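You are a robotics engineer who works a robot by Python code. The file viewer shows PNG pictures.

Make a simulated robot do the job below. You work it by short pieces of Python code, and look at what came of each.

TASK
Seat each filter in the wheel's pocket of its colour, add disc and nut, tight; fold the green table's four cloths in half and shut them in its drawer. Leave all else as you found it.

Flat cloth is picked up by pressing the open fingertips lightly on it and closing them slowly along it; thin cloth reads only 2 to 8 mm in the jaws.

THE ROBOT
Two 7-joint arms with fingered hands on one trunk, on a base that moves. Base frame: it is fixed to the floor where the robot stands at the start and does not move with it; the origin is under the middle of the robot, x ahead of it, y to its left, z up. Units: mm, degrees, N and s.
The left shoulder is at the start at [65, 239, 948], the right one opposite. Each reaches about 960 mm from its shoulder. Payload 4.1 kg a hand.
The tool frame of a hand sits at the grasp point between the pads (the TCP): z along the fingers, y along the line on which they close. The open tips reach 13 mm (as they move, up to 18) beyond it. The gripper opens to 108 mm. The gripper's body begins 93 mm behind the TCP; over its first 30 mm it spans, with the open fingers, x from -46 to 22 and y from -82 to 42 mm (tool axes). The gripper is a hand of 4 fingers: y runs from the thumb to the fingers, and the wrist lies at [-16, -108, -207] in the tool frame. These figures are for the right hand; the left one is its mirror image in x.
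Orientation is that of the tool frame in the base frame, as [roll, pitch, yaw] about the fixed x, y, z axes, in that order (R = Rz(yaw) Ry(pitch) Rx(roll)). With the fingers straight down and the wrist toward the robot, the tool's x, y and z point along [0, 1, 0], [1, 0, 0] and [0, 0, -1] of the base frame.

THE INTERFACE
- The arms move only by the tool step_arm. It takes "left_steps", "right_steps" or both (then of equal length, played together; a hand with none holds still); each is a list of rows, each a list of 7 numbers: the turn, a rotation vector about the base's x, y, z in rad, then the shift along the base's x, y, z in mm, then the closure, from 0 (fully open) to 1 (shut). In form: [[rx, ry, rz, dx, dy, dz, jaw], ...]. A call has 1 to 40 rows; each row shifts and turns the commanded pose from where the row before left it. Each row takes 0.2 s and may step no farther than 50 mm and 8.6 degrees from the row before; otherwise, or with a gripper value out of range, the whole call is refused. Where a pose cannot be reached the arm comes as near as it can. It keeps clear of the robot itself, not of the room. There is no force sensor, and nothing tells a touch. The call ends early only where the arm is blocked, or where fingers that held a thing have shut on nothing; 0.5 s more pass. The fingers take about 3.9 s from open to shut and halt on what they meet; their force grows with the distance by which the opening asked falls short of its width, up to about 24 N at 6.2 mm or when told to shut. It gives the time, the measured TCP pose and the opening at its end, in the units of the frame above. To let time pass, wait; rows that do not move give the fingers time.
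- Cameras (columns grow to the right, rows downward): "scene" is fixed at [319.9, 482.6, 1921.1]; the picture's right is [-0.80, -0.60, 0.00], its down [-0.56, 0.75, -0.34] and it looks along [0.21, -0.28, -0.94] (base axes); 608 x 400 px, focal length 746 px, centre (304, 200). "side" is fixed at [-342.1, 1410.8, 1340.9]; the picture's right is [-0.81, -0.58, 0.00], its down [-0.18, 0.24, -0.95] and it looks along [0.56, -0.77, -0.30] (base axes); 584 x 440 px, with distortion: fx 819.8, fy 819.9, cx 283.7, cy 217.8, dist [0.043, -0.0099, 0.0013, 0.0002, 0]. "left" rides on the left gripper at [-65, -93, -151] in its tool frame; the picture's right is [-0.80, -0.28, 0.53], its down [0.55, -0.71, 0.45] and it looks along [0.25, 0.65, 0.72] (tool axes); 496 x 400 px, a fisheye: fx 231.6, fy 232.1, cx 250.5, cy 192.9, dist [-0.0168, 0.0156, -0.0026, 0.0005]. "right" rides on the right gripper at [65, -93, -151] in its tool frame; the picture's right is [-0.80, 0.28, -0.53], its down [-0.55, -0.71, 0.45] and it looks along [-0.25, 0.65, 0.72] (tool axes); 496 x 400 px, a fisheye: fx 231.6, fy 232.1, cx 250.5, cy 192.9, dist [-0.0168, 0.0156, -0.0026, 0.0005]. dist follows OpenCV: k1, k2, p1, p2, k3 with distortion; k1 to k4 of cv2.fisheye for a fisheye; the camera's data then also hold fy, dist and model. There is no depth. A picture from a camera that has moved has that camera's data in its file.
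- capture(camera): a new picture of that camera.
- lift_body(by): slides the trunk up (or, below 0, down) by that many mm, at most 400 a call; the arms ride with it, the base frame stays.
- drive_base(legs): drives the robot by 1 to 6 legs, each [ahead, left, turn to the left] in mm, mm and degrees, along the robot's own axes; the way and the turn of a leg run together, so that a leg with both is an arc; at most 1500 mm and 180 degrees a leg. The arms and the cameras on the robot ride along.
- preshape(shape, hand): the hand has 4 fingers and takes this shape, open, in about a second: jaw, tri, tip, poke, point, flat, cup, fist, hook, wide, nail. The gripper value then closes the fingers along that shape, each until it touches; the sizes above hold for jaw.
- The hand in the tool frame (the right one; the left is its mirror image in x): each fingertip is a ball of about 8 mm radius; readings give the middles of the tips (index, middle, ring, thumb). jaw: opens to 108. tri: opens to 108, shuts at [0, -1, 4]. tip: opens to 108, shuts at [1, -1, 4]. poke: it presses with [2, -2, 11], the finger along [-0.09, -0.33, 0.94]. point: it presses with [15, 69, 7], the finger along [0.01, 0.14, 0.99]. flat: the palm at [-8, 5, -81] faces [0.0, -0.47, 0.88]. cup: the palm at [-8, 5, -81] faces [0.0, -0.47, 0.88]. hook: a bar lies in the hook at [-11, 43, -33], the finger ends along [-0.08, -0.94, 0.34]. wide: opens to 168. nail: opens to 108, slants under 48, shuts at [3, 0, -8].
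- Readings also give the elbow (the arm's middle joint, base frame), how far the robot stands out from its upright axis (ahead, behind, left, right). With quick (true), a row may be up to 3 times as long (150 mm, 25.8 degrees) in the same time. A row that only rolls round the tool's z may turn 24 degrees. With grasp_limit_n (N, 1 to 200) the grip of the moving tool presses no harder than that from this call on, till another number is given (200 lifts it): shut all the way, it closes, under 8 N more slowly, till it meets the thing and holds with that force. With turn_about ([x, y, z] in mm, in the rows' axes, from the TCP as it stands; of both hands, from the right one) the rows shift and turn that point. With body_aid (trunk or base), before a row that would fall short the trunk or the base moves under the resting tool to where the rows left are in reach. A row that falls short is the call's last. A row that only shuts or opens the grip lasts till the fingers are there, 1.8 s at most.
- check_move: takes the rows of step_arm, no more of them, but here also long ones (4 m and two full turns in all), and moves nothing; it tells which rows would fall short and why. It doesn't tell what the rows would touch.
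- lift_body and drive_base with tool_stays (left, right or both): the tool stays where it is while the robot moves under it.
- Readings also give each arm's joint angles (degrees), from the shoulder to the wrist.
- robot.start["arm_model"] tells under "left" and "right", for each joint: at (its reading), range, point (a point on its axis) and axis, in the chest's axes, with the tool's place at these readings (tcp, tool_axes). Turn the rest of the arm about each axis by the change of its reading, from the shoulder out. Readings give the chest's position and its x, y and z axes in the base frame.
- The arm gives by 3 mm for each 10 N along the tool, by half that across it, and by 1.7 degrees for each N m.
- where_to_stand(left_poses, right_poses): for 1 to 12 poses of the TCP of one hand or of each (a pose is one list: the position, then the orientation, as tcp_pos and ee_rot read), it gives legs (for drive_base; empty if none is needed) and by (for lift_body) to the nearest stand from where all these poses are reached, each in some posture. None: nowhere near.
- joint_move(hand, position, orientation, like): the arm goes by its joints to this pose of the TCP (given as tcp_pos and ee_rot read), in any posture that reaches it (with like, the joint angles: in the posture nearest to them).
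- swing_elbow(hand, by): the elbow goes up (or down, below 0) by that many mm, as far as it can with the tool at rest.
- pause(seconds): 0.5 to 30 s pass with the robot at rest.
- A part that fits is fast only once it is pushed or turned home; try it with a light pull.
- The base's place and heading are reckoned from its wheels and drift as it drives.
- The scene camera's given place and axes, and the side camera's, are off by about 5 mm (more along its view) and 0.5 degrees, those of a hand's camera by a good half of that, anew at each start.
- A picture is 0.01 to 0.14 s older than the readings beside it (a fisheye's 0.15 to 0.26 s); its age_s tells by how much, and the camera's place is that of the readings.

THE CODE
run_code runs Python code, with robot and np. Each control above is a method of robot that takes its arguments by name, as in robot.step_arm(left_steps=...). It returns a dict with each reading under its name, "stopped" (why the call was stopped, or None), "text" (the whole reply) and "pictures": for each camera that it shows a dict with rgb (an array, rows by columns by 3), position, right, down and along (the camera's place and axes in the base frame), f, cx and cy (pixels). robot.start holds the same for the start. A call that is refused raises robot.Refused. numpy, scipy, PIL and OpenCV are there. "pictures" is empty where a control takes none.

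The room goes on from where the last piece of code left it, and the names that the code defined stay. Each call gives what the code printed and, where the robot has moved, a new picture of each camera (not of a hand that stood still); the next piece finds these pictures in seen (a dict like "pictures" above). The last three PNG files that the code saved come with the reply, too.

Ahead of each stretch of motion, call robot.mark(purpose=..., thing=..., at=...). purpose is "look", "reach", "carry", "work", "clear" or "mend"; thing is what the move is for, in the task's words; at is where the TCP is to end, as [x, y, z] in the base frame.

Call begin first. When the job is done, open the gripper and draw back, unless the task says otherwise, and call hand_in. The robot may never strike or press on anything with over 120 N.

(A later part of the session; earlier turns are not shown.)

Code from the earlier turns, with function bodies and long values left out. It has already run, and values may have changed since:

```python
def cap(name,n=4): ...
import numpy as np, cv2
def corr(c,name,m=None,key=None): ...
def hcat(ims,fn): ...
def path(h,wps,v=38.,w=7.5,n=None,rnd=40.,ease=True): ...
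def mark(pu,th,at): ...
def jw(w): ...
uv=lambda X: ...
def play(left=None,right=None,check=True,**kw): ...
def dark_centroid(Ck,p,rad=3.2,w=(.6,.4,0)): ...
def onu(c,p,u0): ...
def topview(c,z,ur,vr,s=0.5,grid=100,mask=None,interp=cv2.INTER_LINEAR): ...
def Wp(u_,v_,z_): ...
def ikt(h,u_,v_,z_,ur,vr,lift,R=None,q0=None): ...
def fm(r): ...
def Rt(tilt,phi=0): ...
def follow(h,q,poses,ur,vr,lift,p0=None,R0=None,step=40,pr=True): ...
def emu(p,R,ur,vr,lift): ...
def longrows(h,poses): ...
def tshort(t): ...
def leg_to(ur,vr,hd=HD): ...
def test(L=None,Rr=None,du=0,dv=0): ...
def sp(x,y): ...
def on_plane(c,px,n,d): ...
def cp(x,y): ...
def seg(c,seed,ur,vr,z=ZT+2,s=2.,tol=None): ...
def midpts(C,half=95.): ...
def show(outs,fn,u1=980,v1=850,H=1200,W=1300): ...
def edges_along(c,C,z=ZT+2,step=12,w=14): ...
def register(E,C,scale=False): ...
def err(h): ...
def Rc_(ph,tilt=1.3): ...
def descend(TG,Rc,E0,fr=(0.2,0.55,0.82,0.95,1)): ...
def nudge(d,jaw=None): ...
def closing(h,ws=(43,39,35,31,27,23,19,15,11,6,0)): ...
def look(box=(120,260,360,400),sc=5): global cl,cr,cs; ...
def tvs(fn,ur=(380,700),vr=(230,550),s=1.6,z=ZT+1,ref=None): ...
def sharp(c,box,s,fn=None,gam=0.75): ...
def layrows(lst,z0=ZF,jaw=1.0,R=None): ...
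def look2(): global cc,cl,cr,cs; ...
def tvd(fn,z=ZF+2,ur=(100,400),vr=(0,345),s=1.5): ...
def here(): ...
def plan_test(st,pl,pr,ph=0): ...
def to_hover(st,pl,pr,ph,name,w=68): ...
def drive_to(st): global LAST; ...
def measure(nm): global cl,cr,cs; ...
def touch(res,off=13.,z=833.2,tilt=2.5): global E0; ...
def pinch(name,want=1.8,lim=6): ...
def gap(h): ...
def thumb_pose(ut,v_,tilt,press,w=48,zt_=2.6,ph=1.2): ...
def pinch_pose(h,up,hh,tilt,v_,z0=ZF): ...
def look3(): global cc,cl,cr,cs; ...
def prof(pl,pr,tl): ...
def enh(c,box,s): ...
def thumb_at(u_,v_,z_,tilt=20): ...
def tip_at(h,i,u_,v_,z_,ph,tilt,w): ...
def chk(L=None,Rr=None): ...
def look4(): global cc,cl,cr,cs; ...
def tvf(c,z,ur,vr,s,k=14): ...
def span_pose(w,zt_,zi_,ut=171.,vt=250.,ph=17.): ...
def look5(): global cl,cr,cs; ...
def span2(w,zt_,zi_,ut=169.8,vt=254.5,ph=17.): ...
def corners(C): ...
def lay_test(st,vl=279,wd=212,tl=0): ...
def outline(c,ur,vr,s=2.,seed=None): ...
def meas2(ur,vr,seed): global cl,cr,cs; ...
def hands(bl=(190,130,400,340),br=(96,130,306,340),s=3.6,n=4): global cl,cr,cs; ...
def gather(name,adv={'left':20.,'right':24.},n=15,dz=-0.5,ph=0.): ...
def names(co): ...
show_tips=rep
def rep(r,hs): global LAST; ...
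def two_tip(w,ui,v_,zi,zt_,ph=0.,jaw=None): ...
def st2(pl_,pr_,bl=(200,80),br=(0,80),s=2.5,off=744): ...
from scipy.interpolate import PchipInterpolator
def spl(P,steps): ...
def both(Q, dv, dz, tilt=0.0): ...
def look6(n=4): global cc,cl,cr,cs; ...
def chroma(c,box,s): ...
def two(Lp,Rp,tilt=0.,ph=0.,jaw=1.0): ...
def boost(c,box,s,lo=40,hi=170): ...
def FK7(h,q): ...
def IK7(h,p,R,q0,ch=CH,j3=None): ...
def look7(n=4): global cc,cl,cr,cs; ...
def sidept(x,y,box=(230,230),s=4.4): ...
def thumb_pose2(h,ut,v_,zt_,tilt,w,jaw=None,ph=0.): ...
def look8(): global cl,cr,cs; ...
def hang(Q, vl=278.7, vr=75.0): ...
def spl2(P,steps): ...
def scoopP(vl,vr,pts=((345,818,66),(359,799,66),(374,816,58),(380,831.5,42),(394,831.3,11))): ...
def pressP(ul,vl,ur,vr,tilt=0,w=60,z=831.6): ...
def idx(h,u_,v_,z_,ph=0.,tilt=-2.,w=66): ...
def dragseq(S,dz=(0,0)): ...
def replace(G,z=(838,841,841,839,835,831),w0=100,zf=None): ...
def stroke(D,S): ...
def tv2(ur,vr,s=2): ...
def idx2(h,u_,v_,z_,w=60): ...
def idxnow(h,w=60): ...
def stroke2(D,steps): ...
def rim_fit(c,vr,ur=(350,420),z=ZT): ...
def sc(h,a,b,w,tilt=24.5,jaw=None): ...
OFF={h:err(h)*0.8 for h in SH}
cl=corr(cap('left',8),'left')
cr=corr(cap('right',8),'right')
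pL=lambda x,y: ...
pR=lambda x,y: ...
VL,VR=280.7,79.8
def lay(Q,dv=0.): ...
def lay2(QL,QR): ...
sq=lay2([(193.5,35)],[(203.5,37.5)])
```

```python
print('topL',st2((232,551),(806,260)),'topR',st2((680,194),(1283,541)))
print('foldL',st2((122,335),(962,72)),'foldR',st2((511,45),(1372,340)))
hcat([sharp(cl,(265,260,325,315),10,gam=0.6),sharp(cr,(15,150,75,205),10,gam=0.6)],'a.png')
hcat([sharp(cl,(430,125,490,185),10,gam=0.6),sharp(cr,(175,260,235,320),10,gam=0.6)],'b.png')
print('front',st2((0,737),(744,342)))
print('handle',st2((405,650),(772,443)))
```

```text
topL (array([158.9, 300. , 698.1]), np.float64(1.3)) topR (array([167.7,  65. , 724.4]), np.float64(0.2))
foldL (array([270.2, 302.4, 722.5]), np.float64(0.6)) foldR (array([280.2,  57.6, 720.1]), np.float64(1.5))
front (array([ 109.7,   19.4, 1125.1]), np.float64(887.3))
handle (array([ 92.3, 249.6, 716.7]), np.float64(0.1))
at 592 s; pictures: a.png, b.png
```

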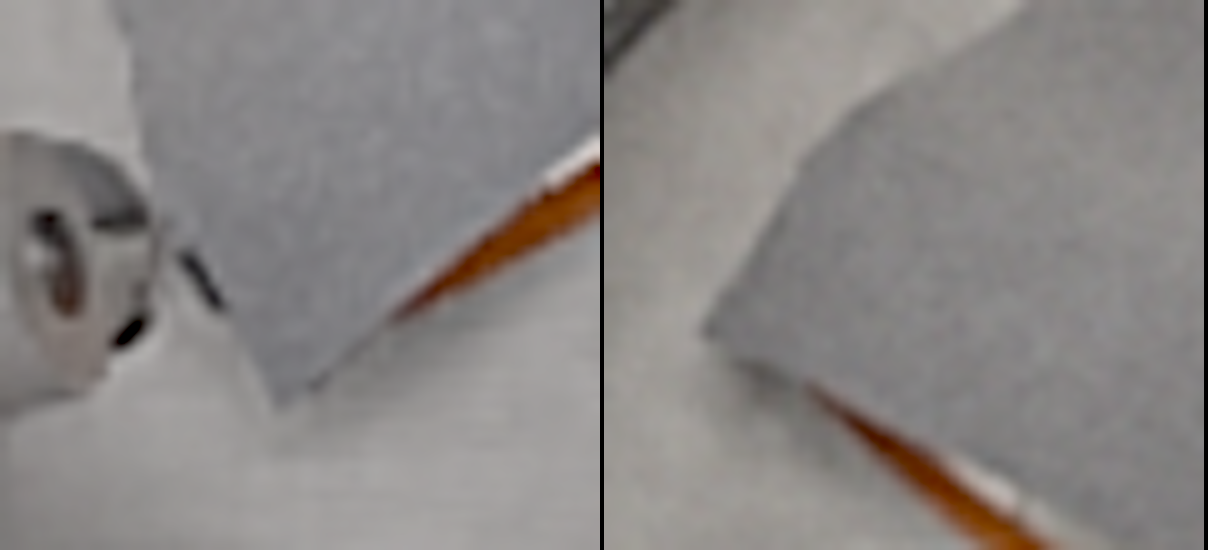

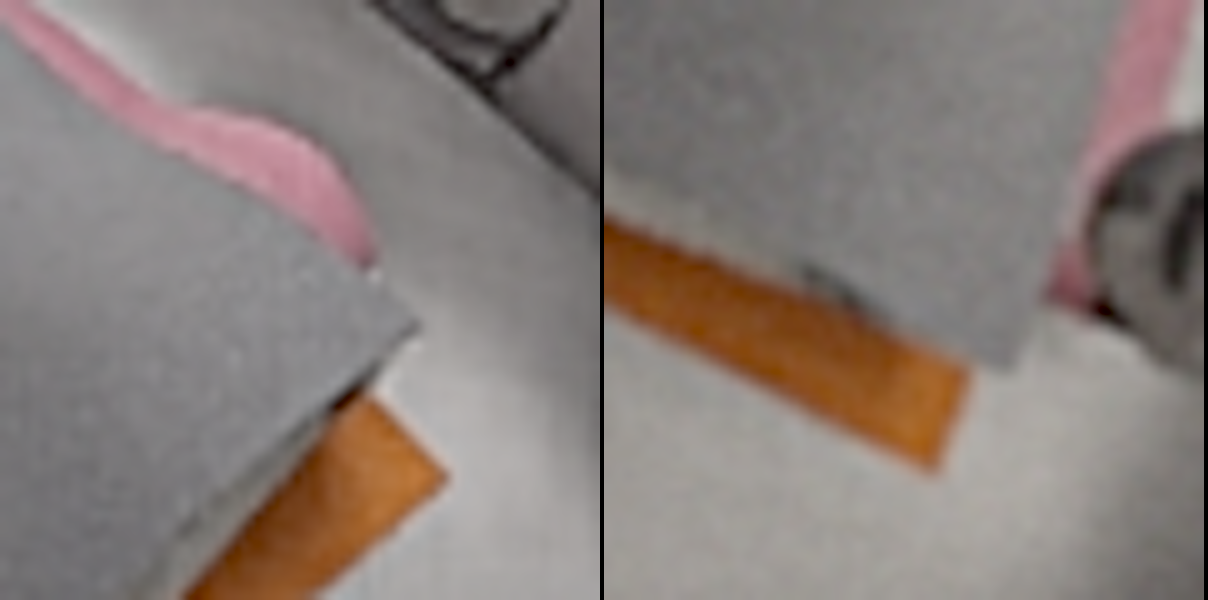

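```python
def push(u_,v_,z_,t,w=0): 
    R_=Rt(t); return (Wp(u_,v_,z_)-R_@np.array([-1.5,w/2+6,4.5]),R_,jw(w) if w>0 else 1.0)
RP=[(Wp(215,60,860),Rt(0)),(Wp(200,-60,900),Rt(0))]
for du_ in (0,-80,-130):
  for v_ in (175,230):
    for t0 in (30,38):
        L=[(Wp(195,275,835),Rt(5)),push(130,(275+v_)/2,845,t0*0.7)[:2],push(78,v_,815,t0)[:2],push(76,v_,768,t0)[:2],push(230,v_,766,45)[:2],push(386,v_,766,50)[:2]]
        print(du_,v_,t0,test(L,RP+[(None,None)]*4,du_,0)[:230])
```

```text
0 175 30 left hand would fall short: row 3, 4, 5 (row 3: the arm would meet the robot's body; short by 14.0 mm and 2.0 degrees; another posture of the arm reaches the last pose; with body_aid the robot looks f
0 175 38 left hand would fall short: row 3, 4, 5 (row 3: the arm would meet the robot's body; short by 41.0 mm and 6.0 degrees; another posture of the arm reaches the last pose; with body_aid the robot looks f
0 230 30 left hand would fall short: row 3, 4, 5 (row 3: joint 6, 7 at its end (1 is at the shoulder); short by 10.0 mm and 1.0 degrees; another posture of the arm reaches the last pose; with body_aid the robo
0 230 38 left hand would fall short: row 3, 4, 5 (row 3: joint 6, 7 at its end (1 is at the shoulder); short by 36.0 mm and 7.0 degrees; another posture of the arm reaches the last pose; with body_aid the robo
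-80 175 30 every row is in reach
-80 175 38 every row is in reach
-80 230 30 every row is in reach
-80 230 38 every row is in reach
-130 175 30 every row is in reach
-130 175 38 every row is in reach
-130 230 30 every row is in reach
-130 230 38 every row is in reach
at 592 s; pictures: scene, side
```

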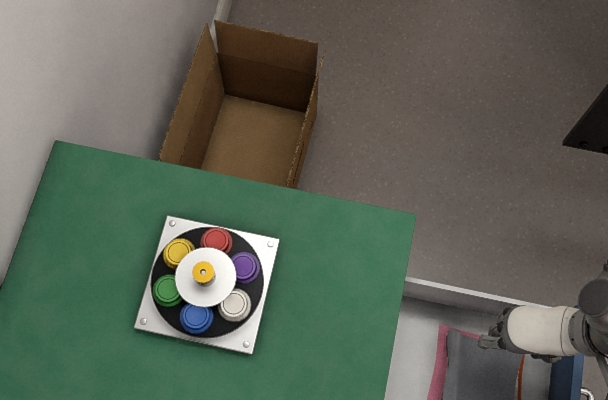

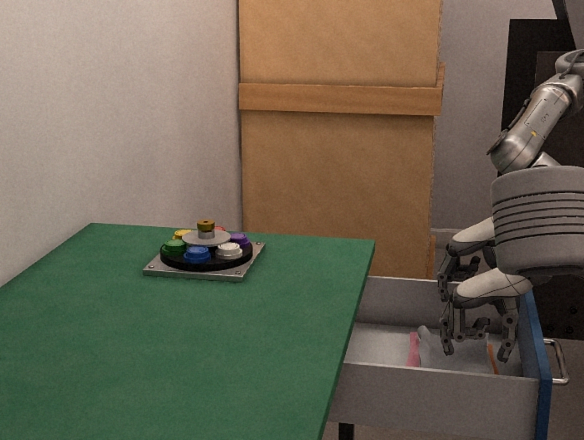

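```python
for v_ in (175,215,250):
    for t0 in (12,18,24):
        L=[(Wp(190,275,830),Rt(3)),push(130,(275+v_)/2,835,t0*0.7)[:2],push(76,v_,815,t0)[:2],push(74,v_,772,t0)[:2],push(150,v_,768,t0+10)[:2],push(250,v_,766,45)[:2],push(386,v_,766,50)[:2]]
        print(v_,t0,test(L,RP+[(None,None)]*5)[:200])
```

```text
175 12 every row is in reach
175 18 every row is in reach
175 24 every row is in reach
215 12 every row is in reach
215 18 every row is in reach
215 24 every row is in reach
250 12 every row is in reach
250 18 left hand would fall short: row 3 (row 3: joint 4, 6 at its end (1 is at the shoulder); short by 10.0 mm and 1.0 degrees; another posture of the arm reaches the last pose; with body_aid the robot look
250 24 left hand would fall short: row 3 (row 3: joint 4, 6 at its end (1 is at the shoulder); short by 10.0 mm and 1.0 degrees; another posture of the arm reaches the last pose; with body_aid the robot look
at 592 s; pictures: scene, side
```

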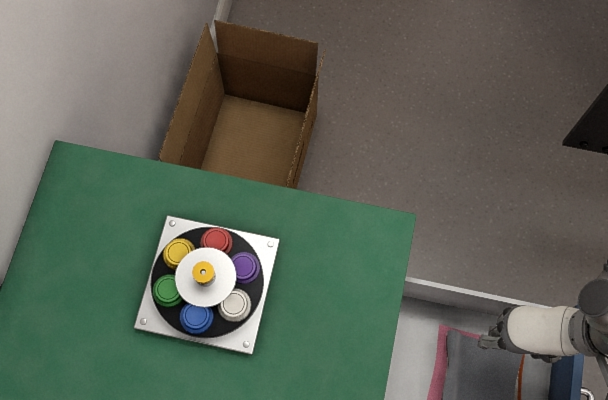

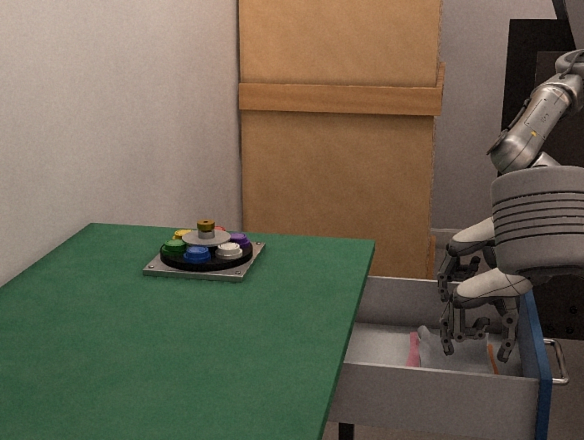

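```python
mark('reach','drawer',push(72,190,772,22)[0])
K=np.array([(198,280.5,782,0),(190,274,822,3),(160,255,840,9),(115,220,841,16),(76,194,822,21),(70,190,795,22),(71,190,776,22)],float)
s_=np.r_[0,np.cumsum(np.linalg.norm(np.diff(K[:,:3],axis=0),axis=1))]; f=PchipInterpolator(s_,K)
st_=[14,26,30,32,32,30,26,22,16,11,6]; t_=np.cumsum(st_)/np.sum(st_)*s_[-1]
ws=np.linspace(62,0,12)[1:]
L=[(Wp(a,b,c)-OFF['left'],Rt(t),jw(w) if w>0.5 else 1.0) for (a,b,c,t),w in zip(f(t_),ws)]
for (p,R_,j),w in zip(L,ws): print(uv(p).round(),'T',uv(p+R_@np.array([0,-(w/2+8),3])).round(),'I',uv(p+R_@np.array([0,w/2+7,4])).round())
Rr_=path('right',[(Wp(210,70,850),Rt(0),None),(Wp(205,0,900),Rt(0),None)],n=8)
play(left=L,right=Rr_); show_tips()
cs=corr(cap('side',4),'side'); hcat([sharp(cs,(470,230,584,400),5,gam=0.7)],'s.png')
```

```text
[197. 280. 797.] T [161. 280. 793.] I [233. 280. 793.]
[191. 275. 819.] T [158. 275. 815.] I [224. 275. 817.]
[172. 263. 836.] T [142. 263. 829.] I [202. 263. 835.]
[147. 246. 840.] T [121. 246. 831.] I [174. 246. 841.]
[123. 226. 840.] T [ 99. 226. 831.] I [147. 226. 842.]
[ 98. 209. 836.] T [ 78. 209. 827.] I [119. 209. 839.]
[ 79. 196. 824.] T [ 62. 196. 815.] I [ 97. 196. 827.]
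[ 72. 192. 808.] T [ 58. 192. 799.] I [ 88. 192. 810.]
[ 71. 191. 791.] T [ 59. 191. 784.] I [ 84. 191. 792.]
[ 71. 191. 781.] T [ 62. 191. 774.] I [ 81. 191. 781.]
[ 72. 191. 775.] T [ 65. 191. 769.] I [ 79. 191. 774.]
left t 594.8 tcp [ 71.2 190.4 776.4] err [-0.1 -0.5  1.4] w 0.4 gap 15.8 elb [ 126.  390. 1100.]
right t 594.8 tcp [204.6  -1.8 900.8] err [ 0.4 -1.8  0.8] w 60.5 gap 78.0 elb [ -94. -277. 1198.]
left [-0.2, 5.4, 3.5] [-1.1, -10.3, 2.1] tcp [ 71.2 190.4 776.4] err [-0.1 -0.5  1.4] I [ 77.6 190.1 775.2] T [ 62.5 189.3 770.6] gap 15.8
right [-0.2, 38.9, 4.2] [-4.2, -39.0, 4.1] tcp [204.6  -1.8 900.8] err [ 0.4 -1.8  0.8] I [243.5  -2.  896.7] T [165.6  -5.9 896.6] gap 78.0
at 595 s; pictures: scene, right, left, side, s.png
```

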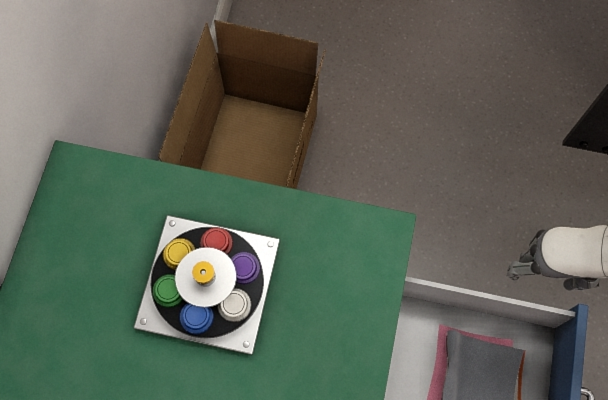

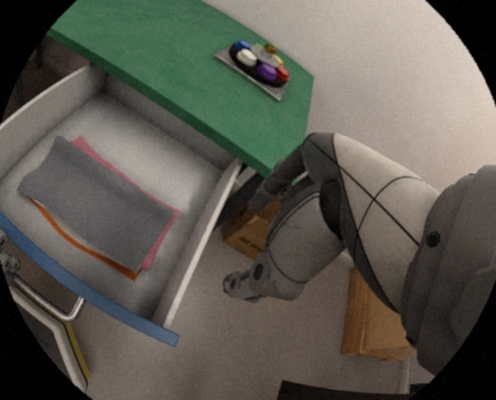

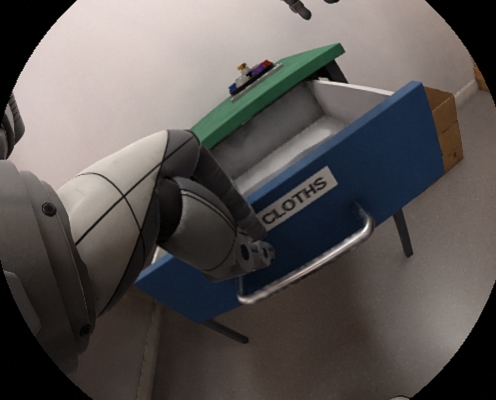

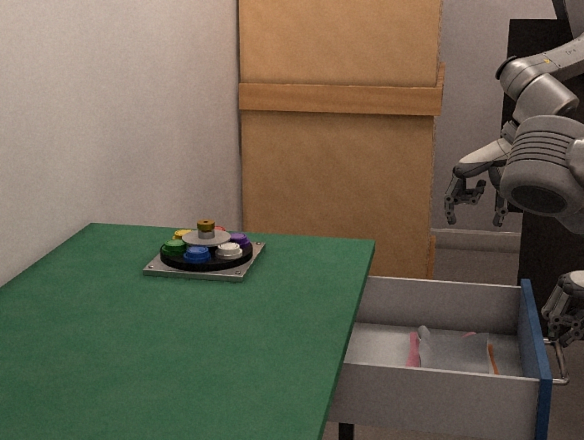

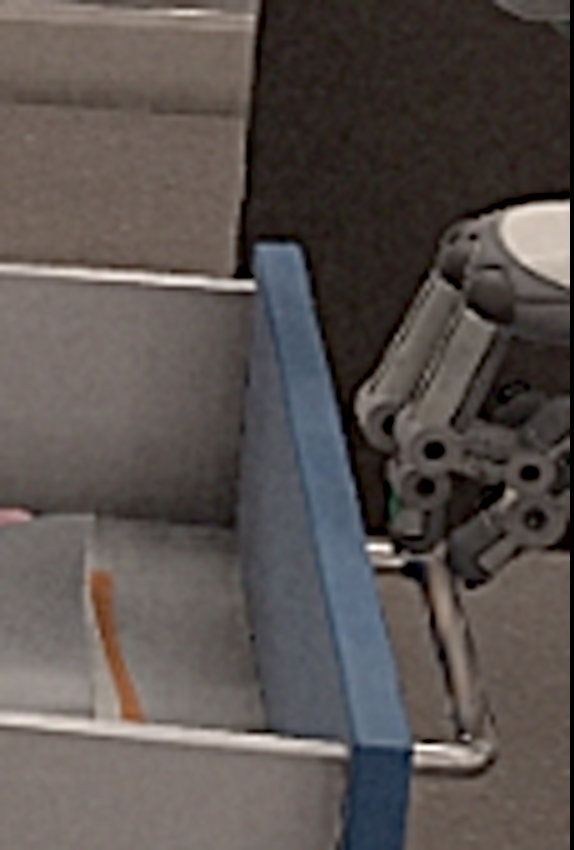

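```python
mark('work','drawer: push it shut',push(383,190,763,57)[0])
st_=[6,7,8,11,14,17,19,20,20,20,20,20,20,20,19,17,14,11,8,5]; us=77.5+np.cumsum(st_)/np.sum(st_)*(374-77.5)
L=[]
for u_ in us:
    t=np.interp(u_,[77,95,150,250,320],[22,24,32,47,57]); z_=np.interp(u_,[77,95,250],[775,768,763])
    p,R_,j=push(u_,189,z_,t); L.append((p-OFF['left'],R_,j))
play(left=L,grasp_limit_n=12); show_tips()
cs=corr(cap('side',4),'side'); cc=corr(cap('scene',3),'scene'); s0=robot.start['pictures']['side']
hcat([sharp(cs,(320,230,440,440),4,gam=0.7),cv2.resize(s0['rgb'][230:440,320:440],None,fx=4,fy=4,interpolation=cv2.INTER_CUBIC)],'s.png')
```

```text
left t 599.1 tcp [366.3 190.4 760.6] err [-0.8 -1.2  1.1] w 3.1 gap 12.6 elb [127. 491. 967.]
left [-3.2, 2.1, 2.9] [-1.1, -10.3, 2.1] tcp [366.3 190.4 760.6] err [-0.8 -1.2  1.1] I [369.9 187.2 760.7] T [362.4 189.4 750.8] gap 12.6
right [-0.2, 38.9, 4.2] [-4.2, -39.0, 4.1] tcp [204.3  -1.6 900.2] err [ 0.  -1.8  0.2] I [243.2  -1.9 896.1] T [165.3  -5.7 896. ] gap 78.0
at 599 s; pictures: scene, left, side, s.png
```

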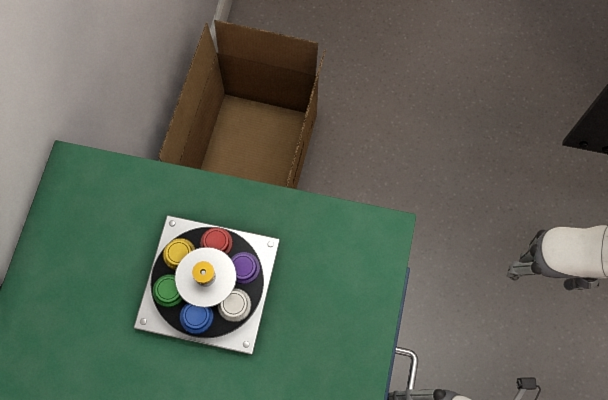

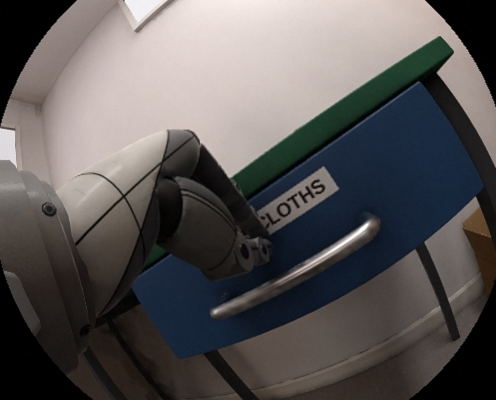

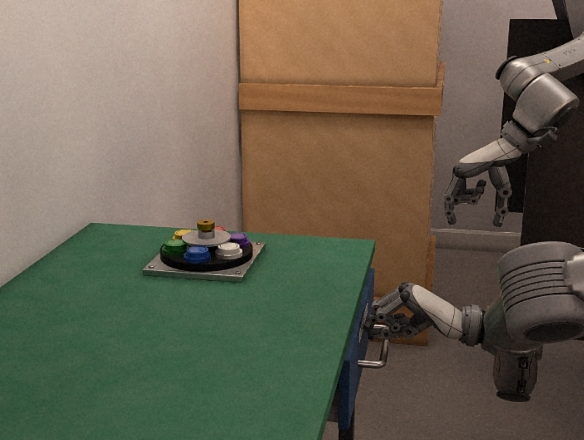

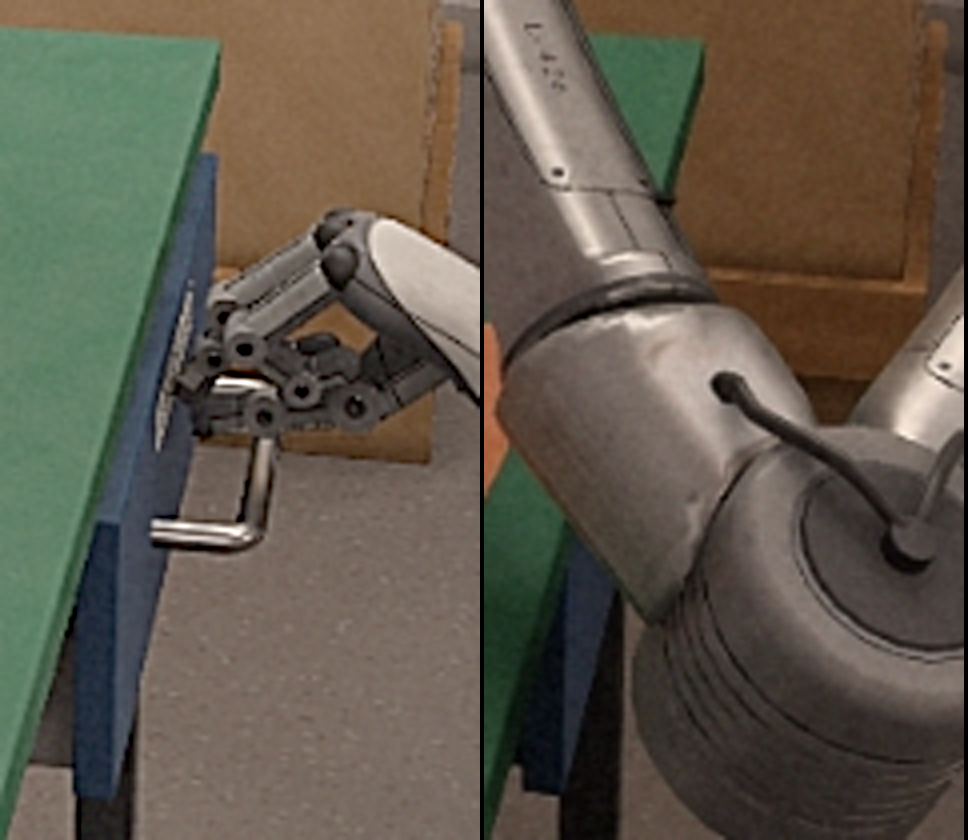

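```python
L=[]
for u_ in (378,383,386.5,389,390):
    p,R_,j=push(u_,189,763,57); L.append((p-OFF['left'],R_,j))
play(left=L); show_tips()
cs=corr(cap('side',5),'side')
a=sharp(cs,(320,370,380,440),10,gam=0.55)
b=(255*(cv2.resize(s0['rgb'][370:440,320:380],None,fx=10,fy=10,interpolation=cv2.INTER_CUBIC)/255.)**0.55).astype(np.uint8)
hcat([a,b],'s.png')
```

```text
left t 600.6 tcp [380.3 190.5 761.7] err [-2.6 -1.9  2.2] w 4.4 gap 11.4 elb [127. 491. 967.]
left [-3.2, -0.9, 1.9] [-1.1, -12.1, 2.8] tcp [380.3 190.5 761.7] err [-2.6 -1.9  2.2] I [381.4 187.4 759.9] T [376.1 189.5 750. ] gap 11.4
right [-0.2, 38.9, 4.2] [-4.2, -39.0, 4.1] tcp [203.9  -1.5 900.4] err [-0.4 -1.9  0.4] I [242.8  -1.8 896.3] T [164.9  -5.7 896.2] gap 78.0
at 601 s; pictures: scene, left, side, s.png
```

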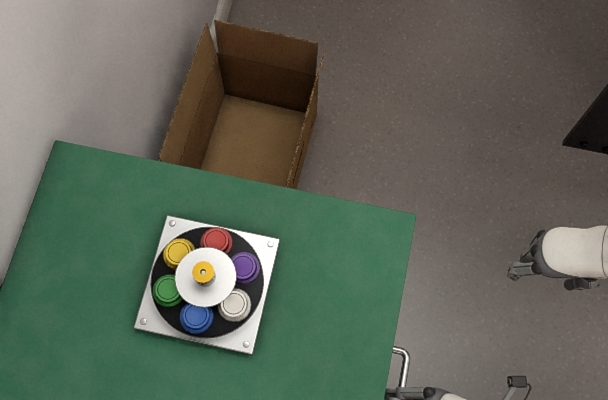

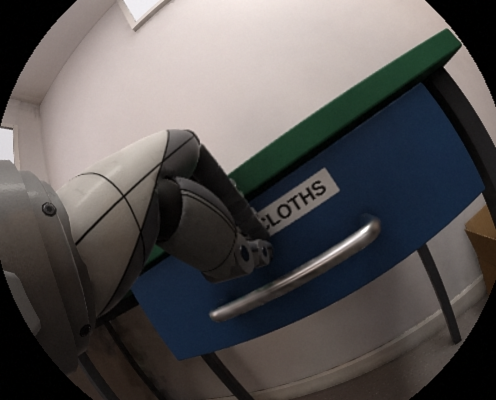

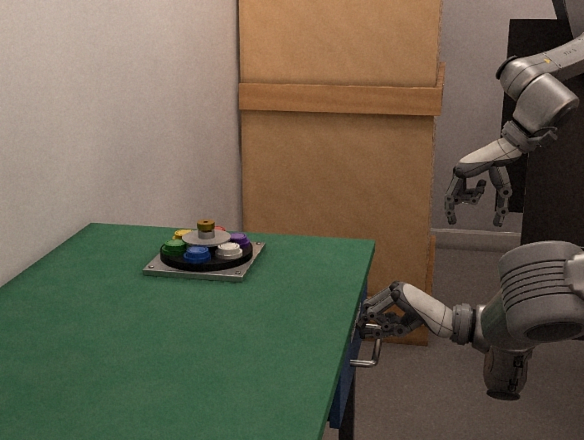

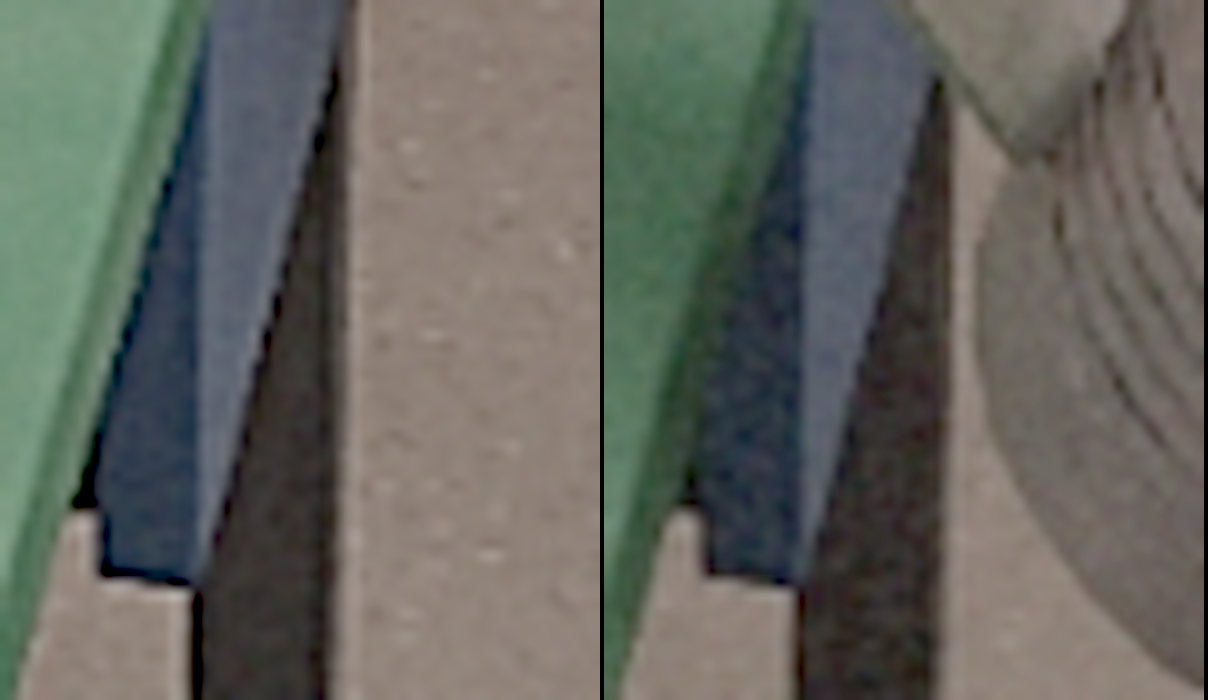

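```python
mark('clear','drawer',push(215,215,850,35)[0])
L=[]
for u_,v_,z_,t,w in ((384,189,764,57,0),(368,189,769,56,0),(342,191,781,53,0),(312,195,797,48,8),(282,200,814,43,19),(256,205,829,39,30),(236,210,841,36,41),(223,213,848,34,52),(217,215,852,33,62),(215,215,853,33,70)):
    p,R_,j=push(u_,v_,z_,t); L.append((p-OFF['left'],R_,jw(w) if w>0 else 1.0))
play(left=L); show_tips()
cs=corr(cap('side',5),'side'); cc=corr(cap('scene',5),'scene')
hcat([sharp(cs,(320,370,380,440),10,gam=0.55),b],'s.png')
hcat([sharp(cc,(120,200,300,370),4.5,gam=0.9),sharp(cs,(130,200,280,300),5,gam=0.9)],'a.png')
```

```text
left t 603.1 tcp [207.6 216.5 854.1] err [-0.1 -0.8  1.6] w 63.4 gap 77.5 elb [ 152.  525. 1056.]
left [-0.1, 40.0, 5.1] [4.3, -37.4, 3.2] tcp [207.6 216.5 854.1] err [-0.1 -0.8  1.6] I [243.9 216.2 871.7] T [178.1 221.1 831. ] gap 77.5
right [-0.2, 38.9, 4.2] [-4.2, -39.0, 4.1] tcp [204.4  -1.3 900.3] err [ 0.  -1.5  0.3] I [243.3  -1.6 896.2] T [165.4  -5.5 896.1] gap 78.0
at 603 s; pictures: scene, left, side, s.png, a.png
```

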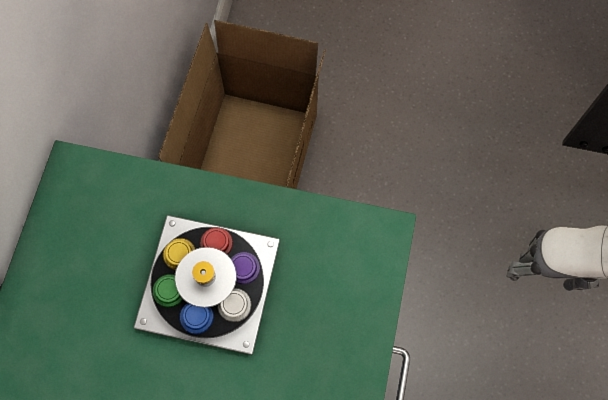

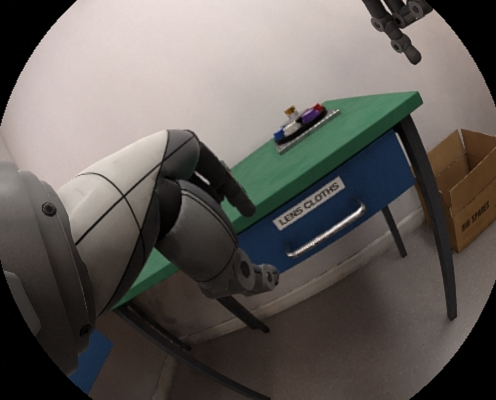

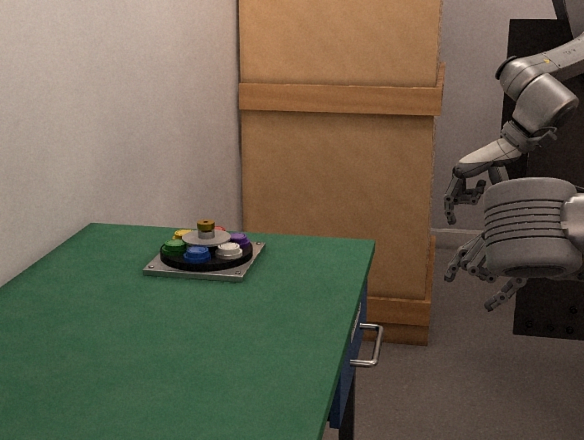

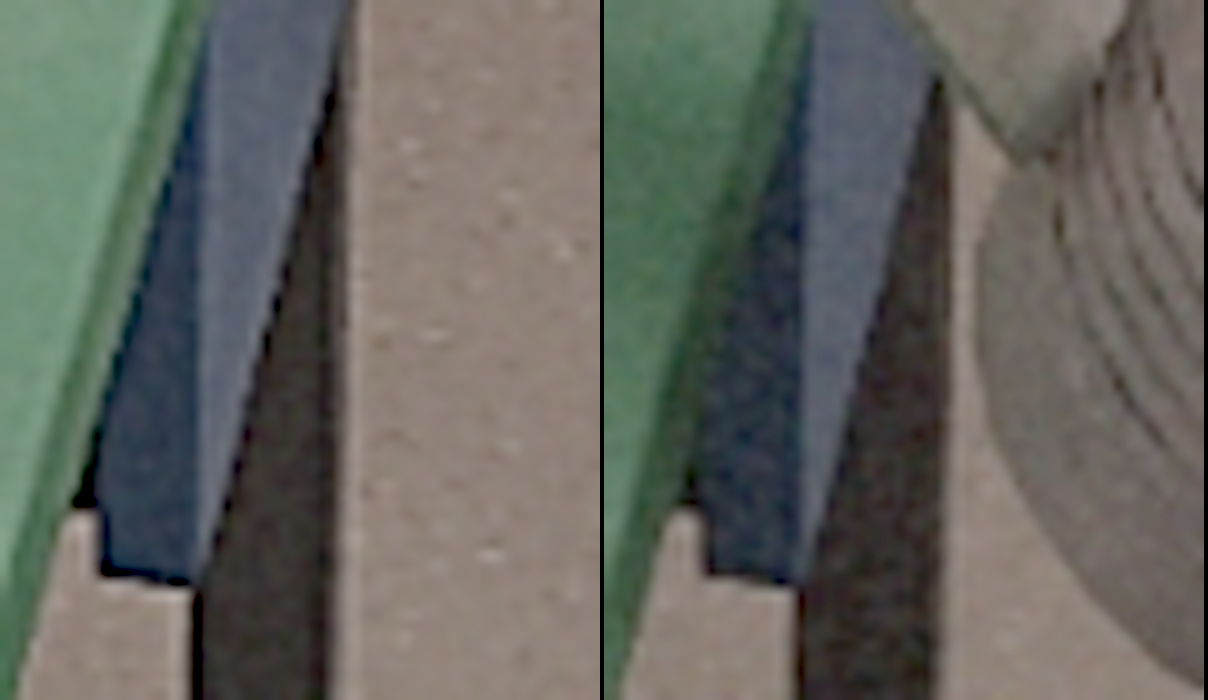

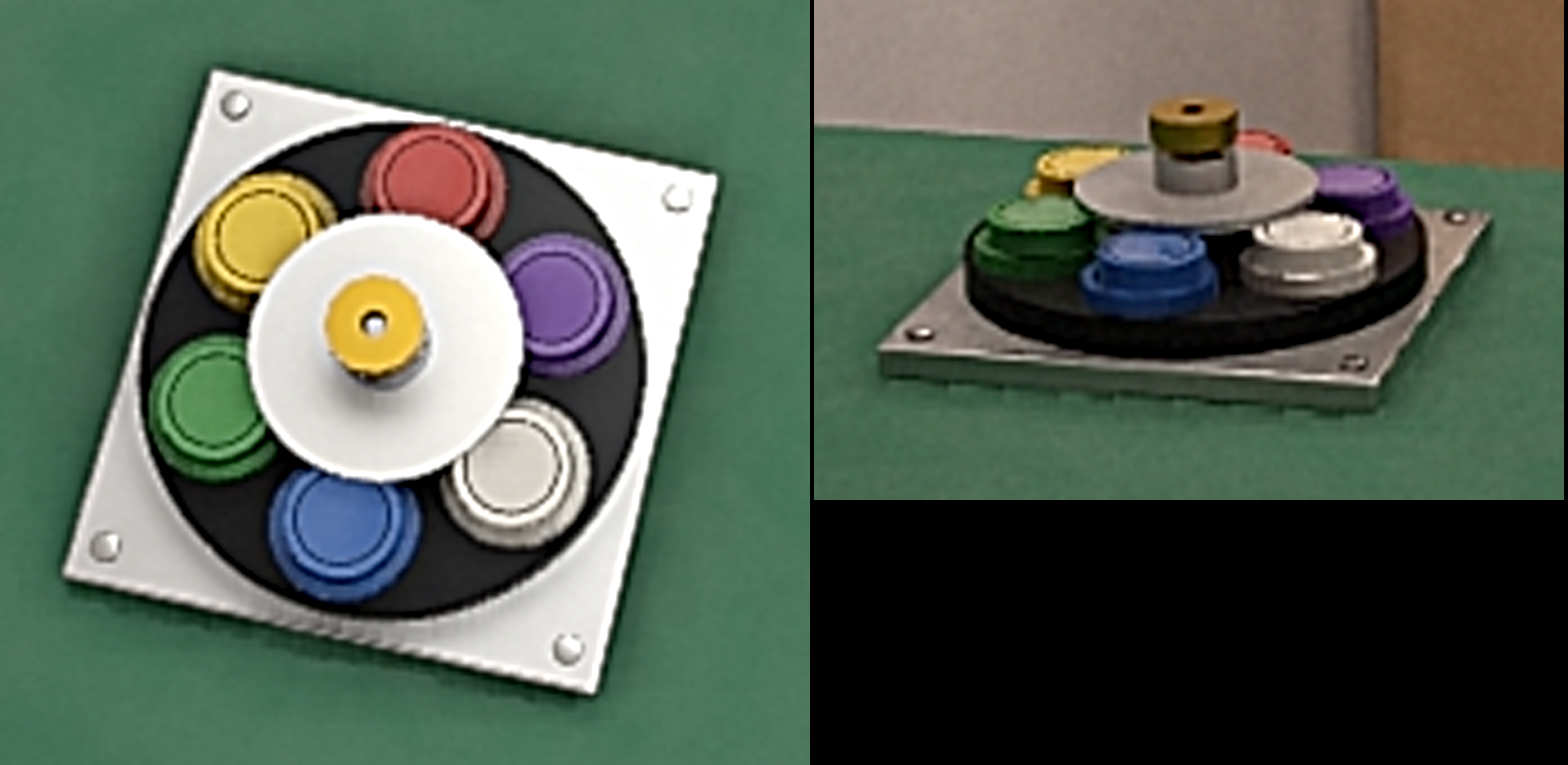

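Request:
hand_in()

```text
Handed in.
```

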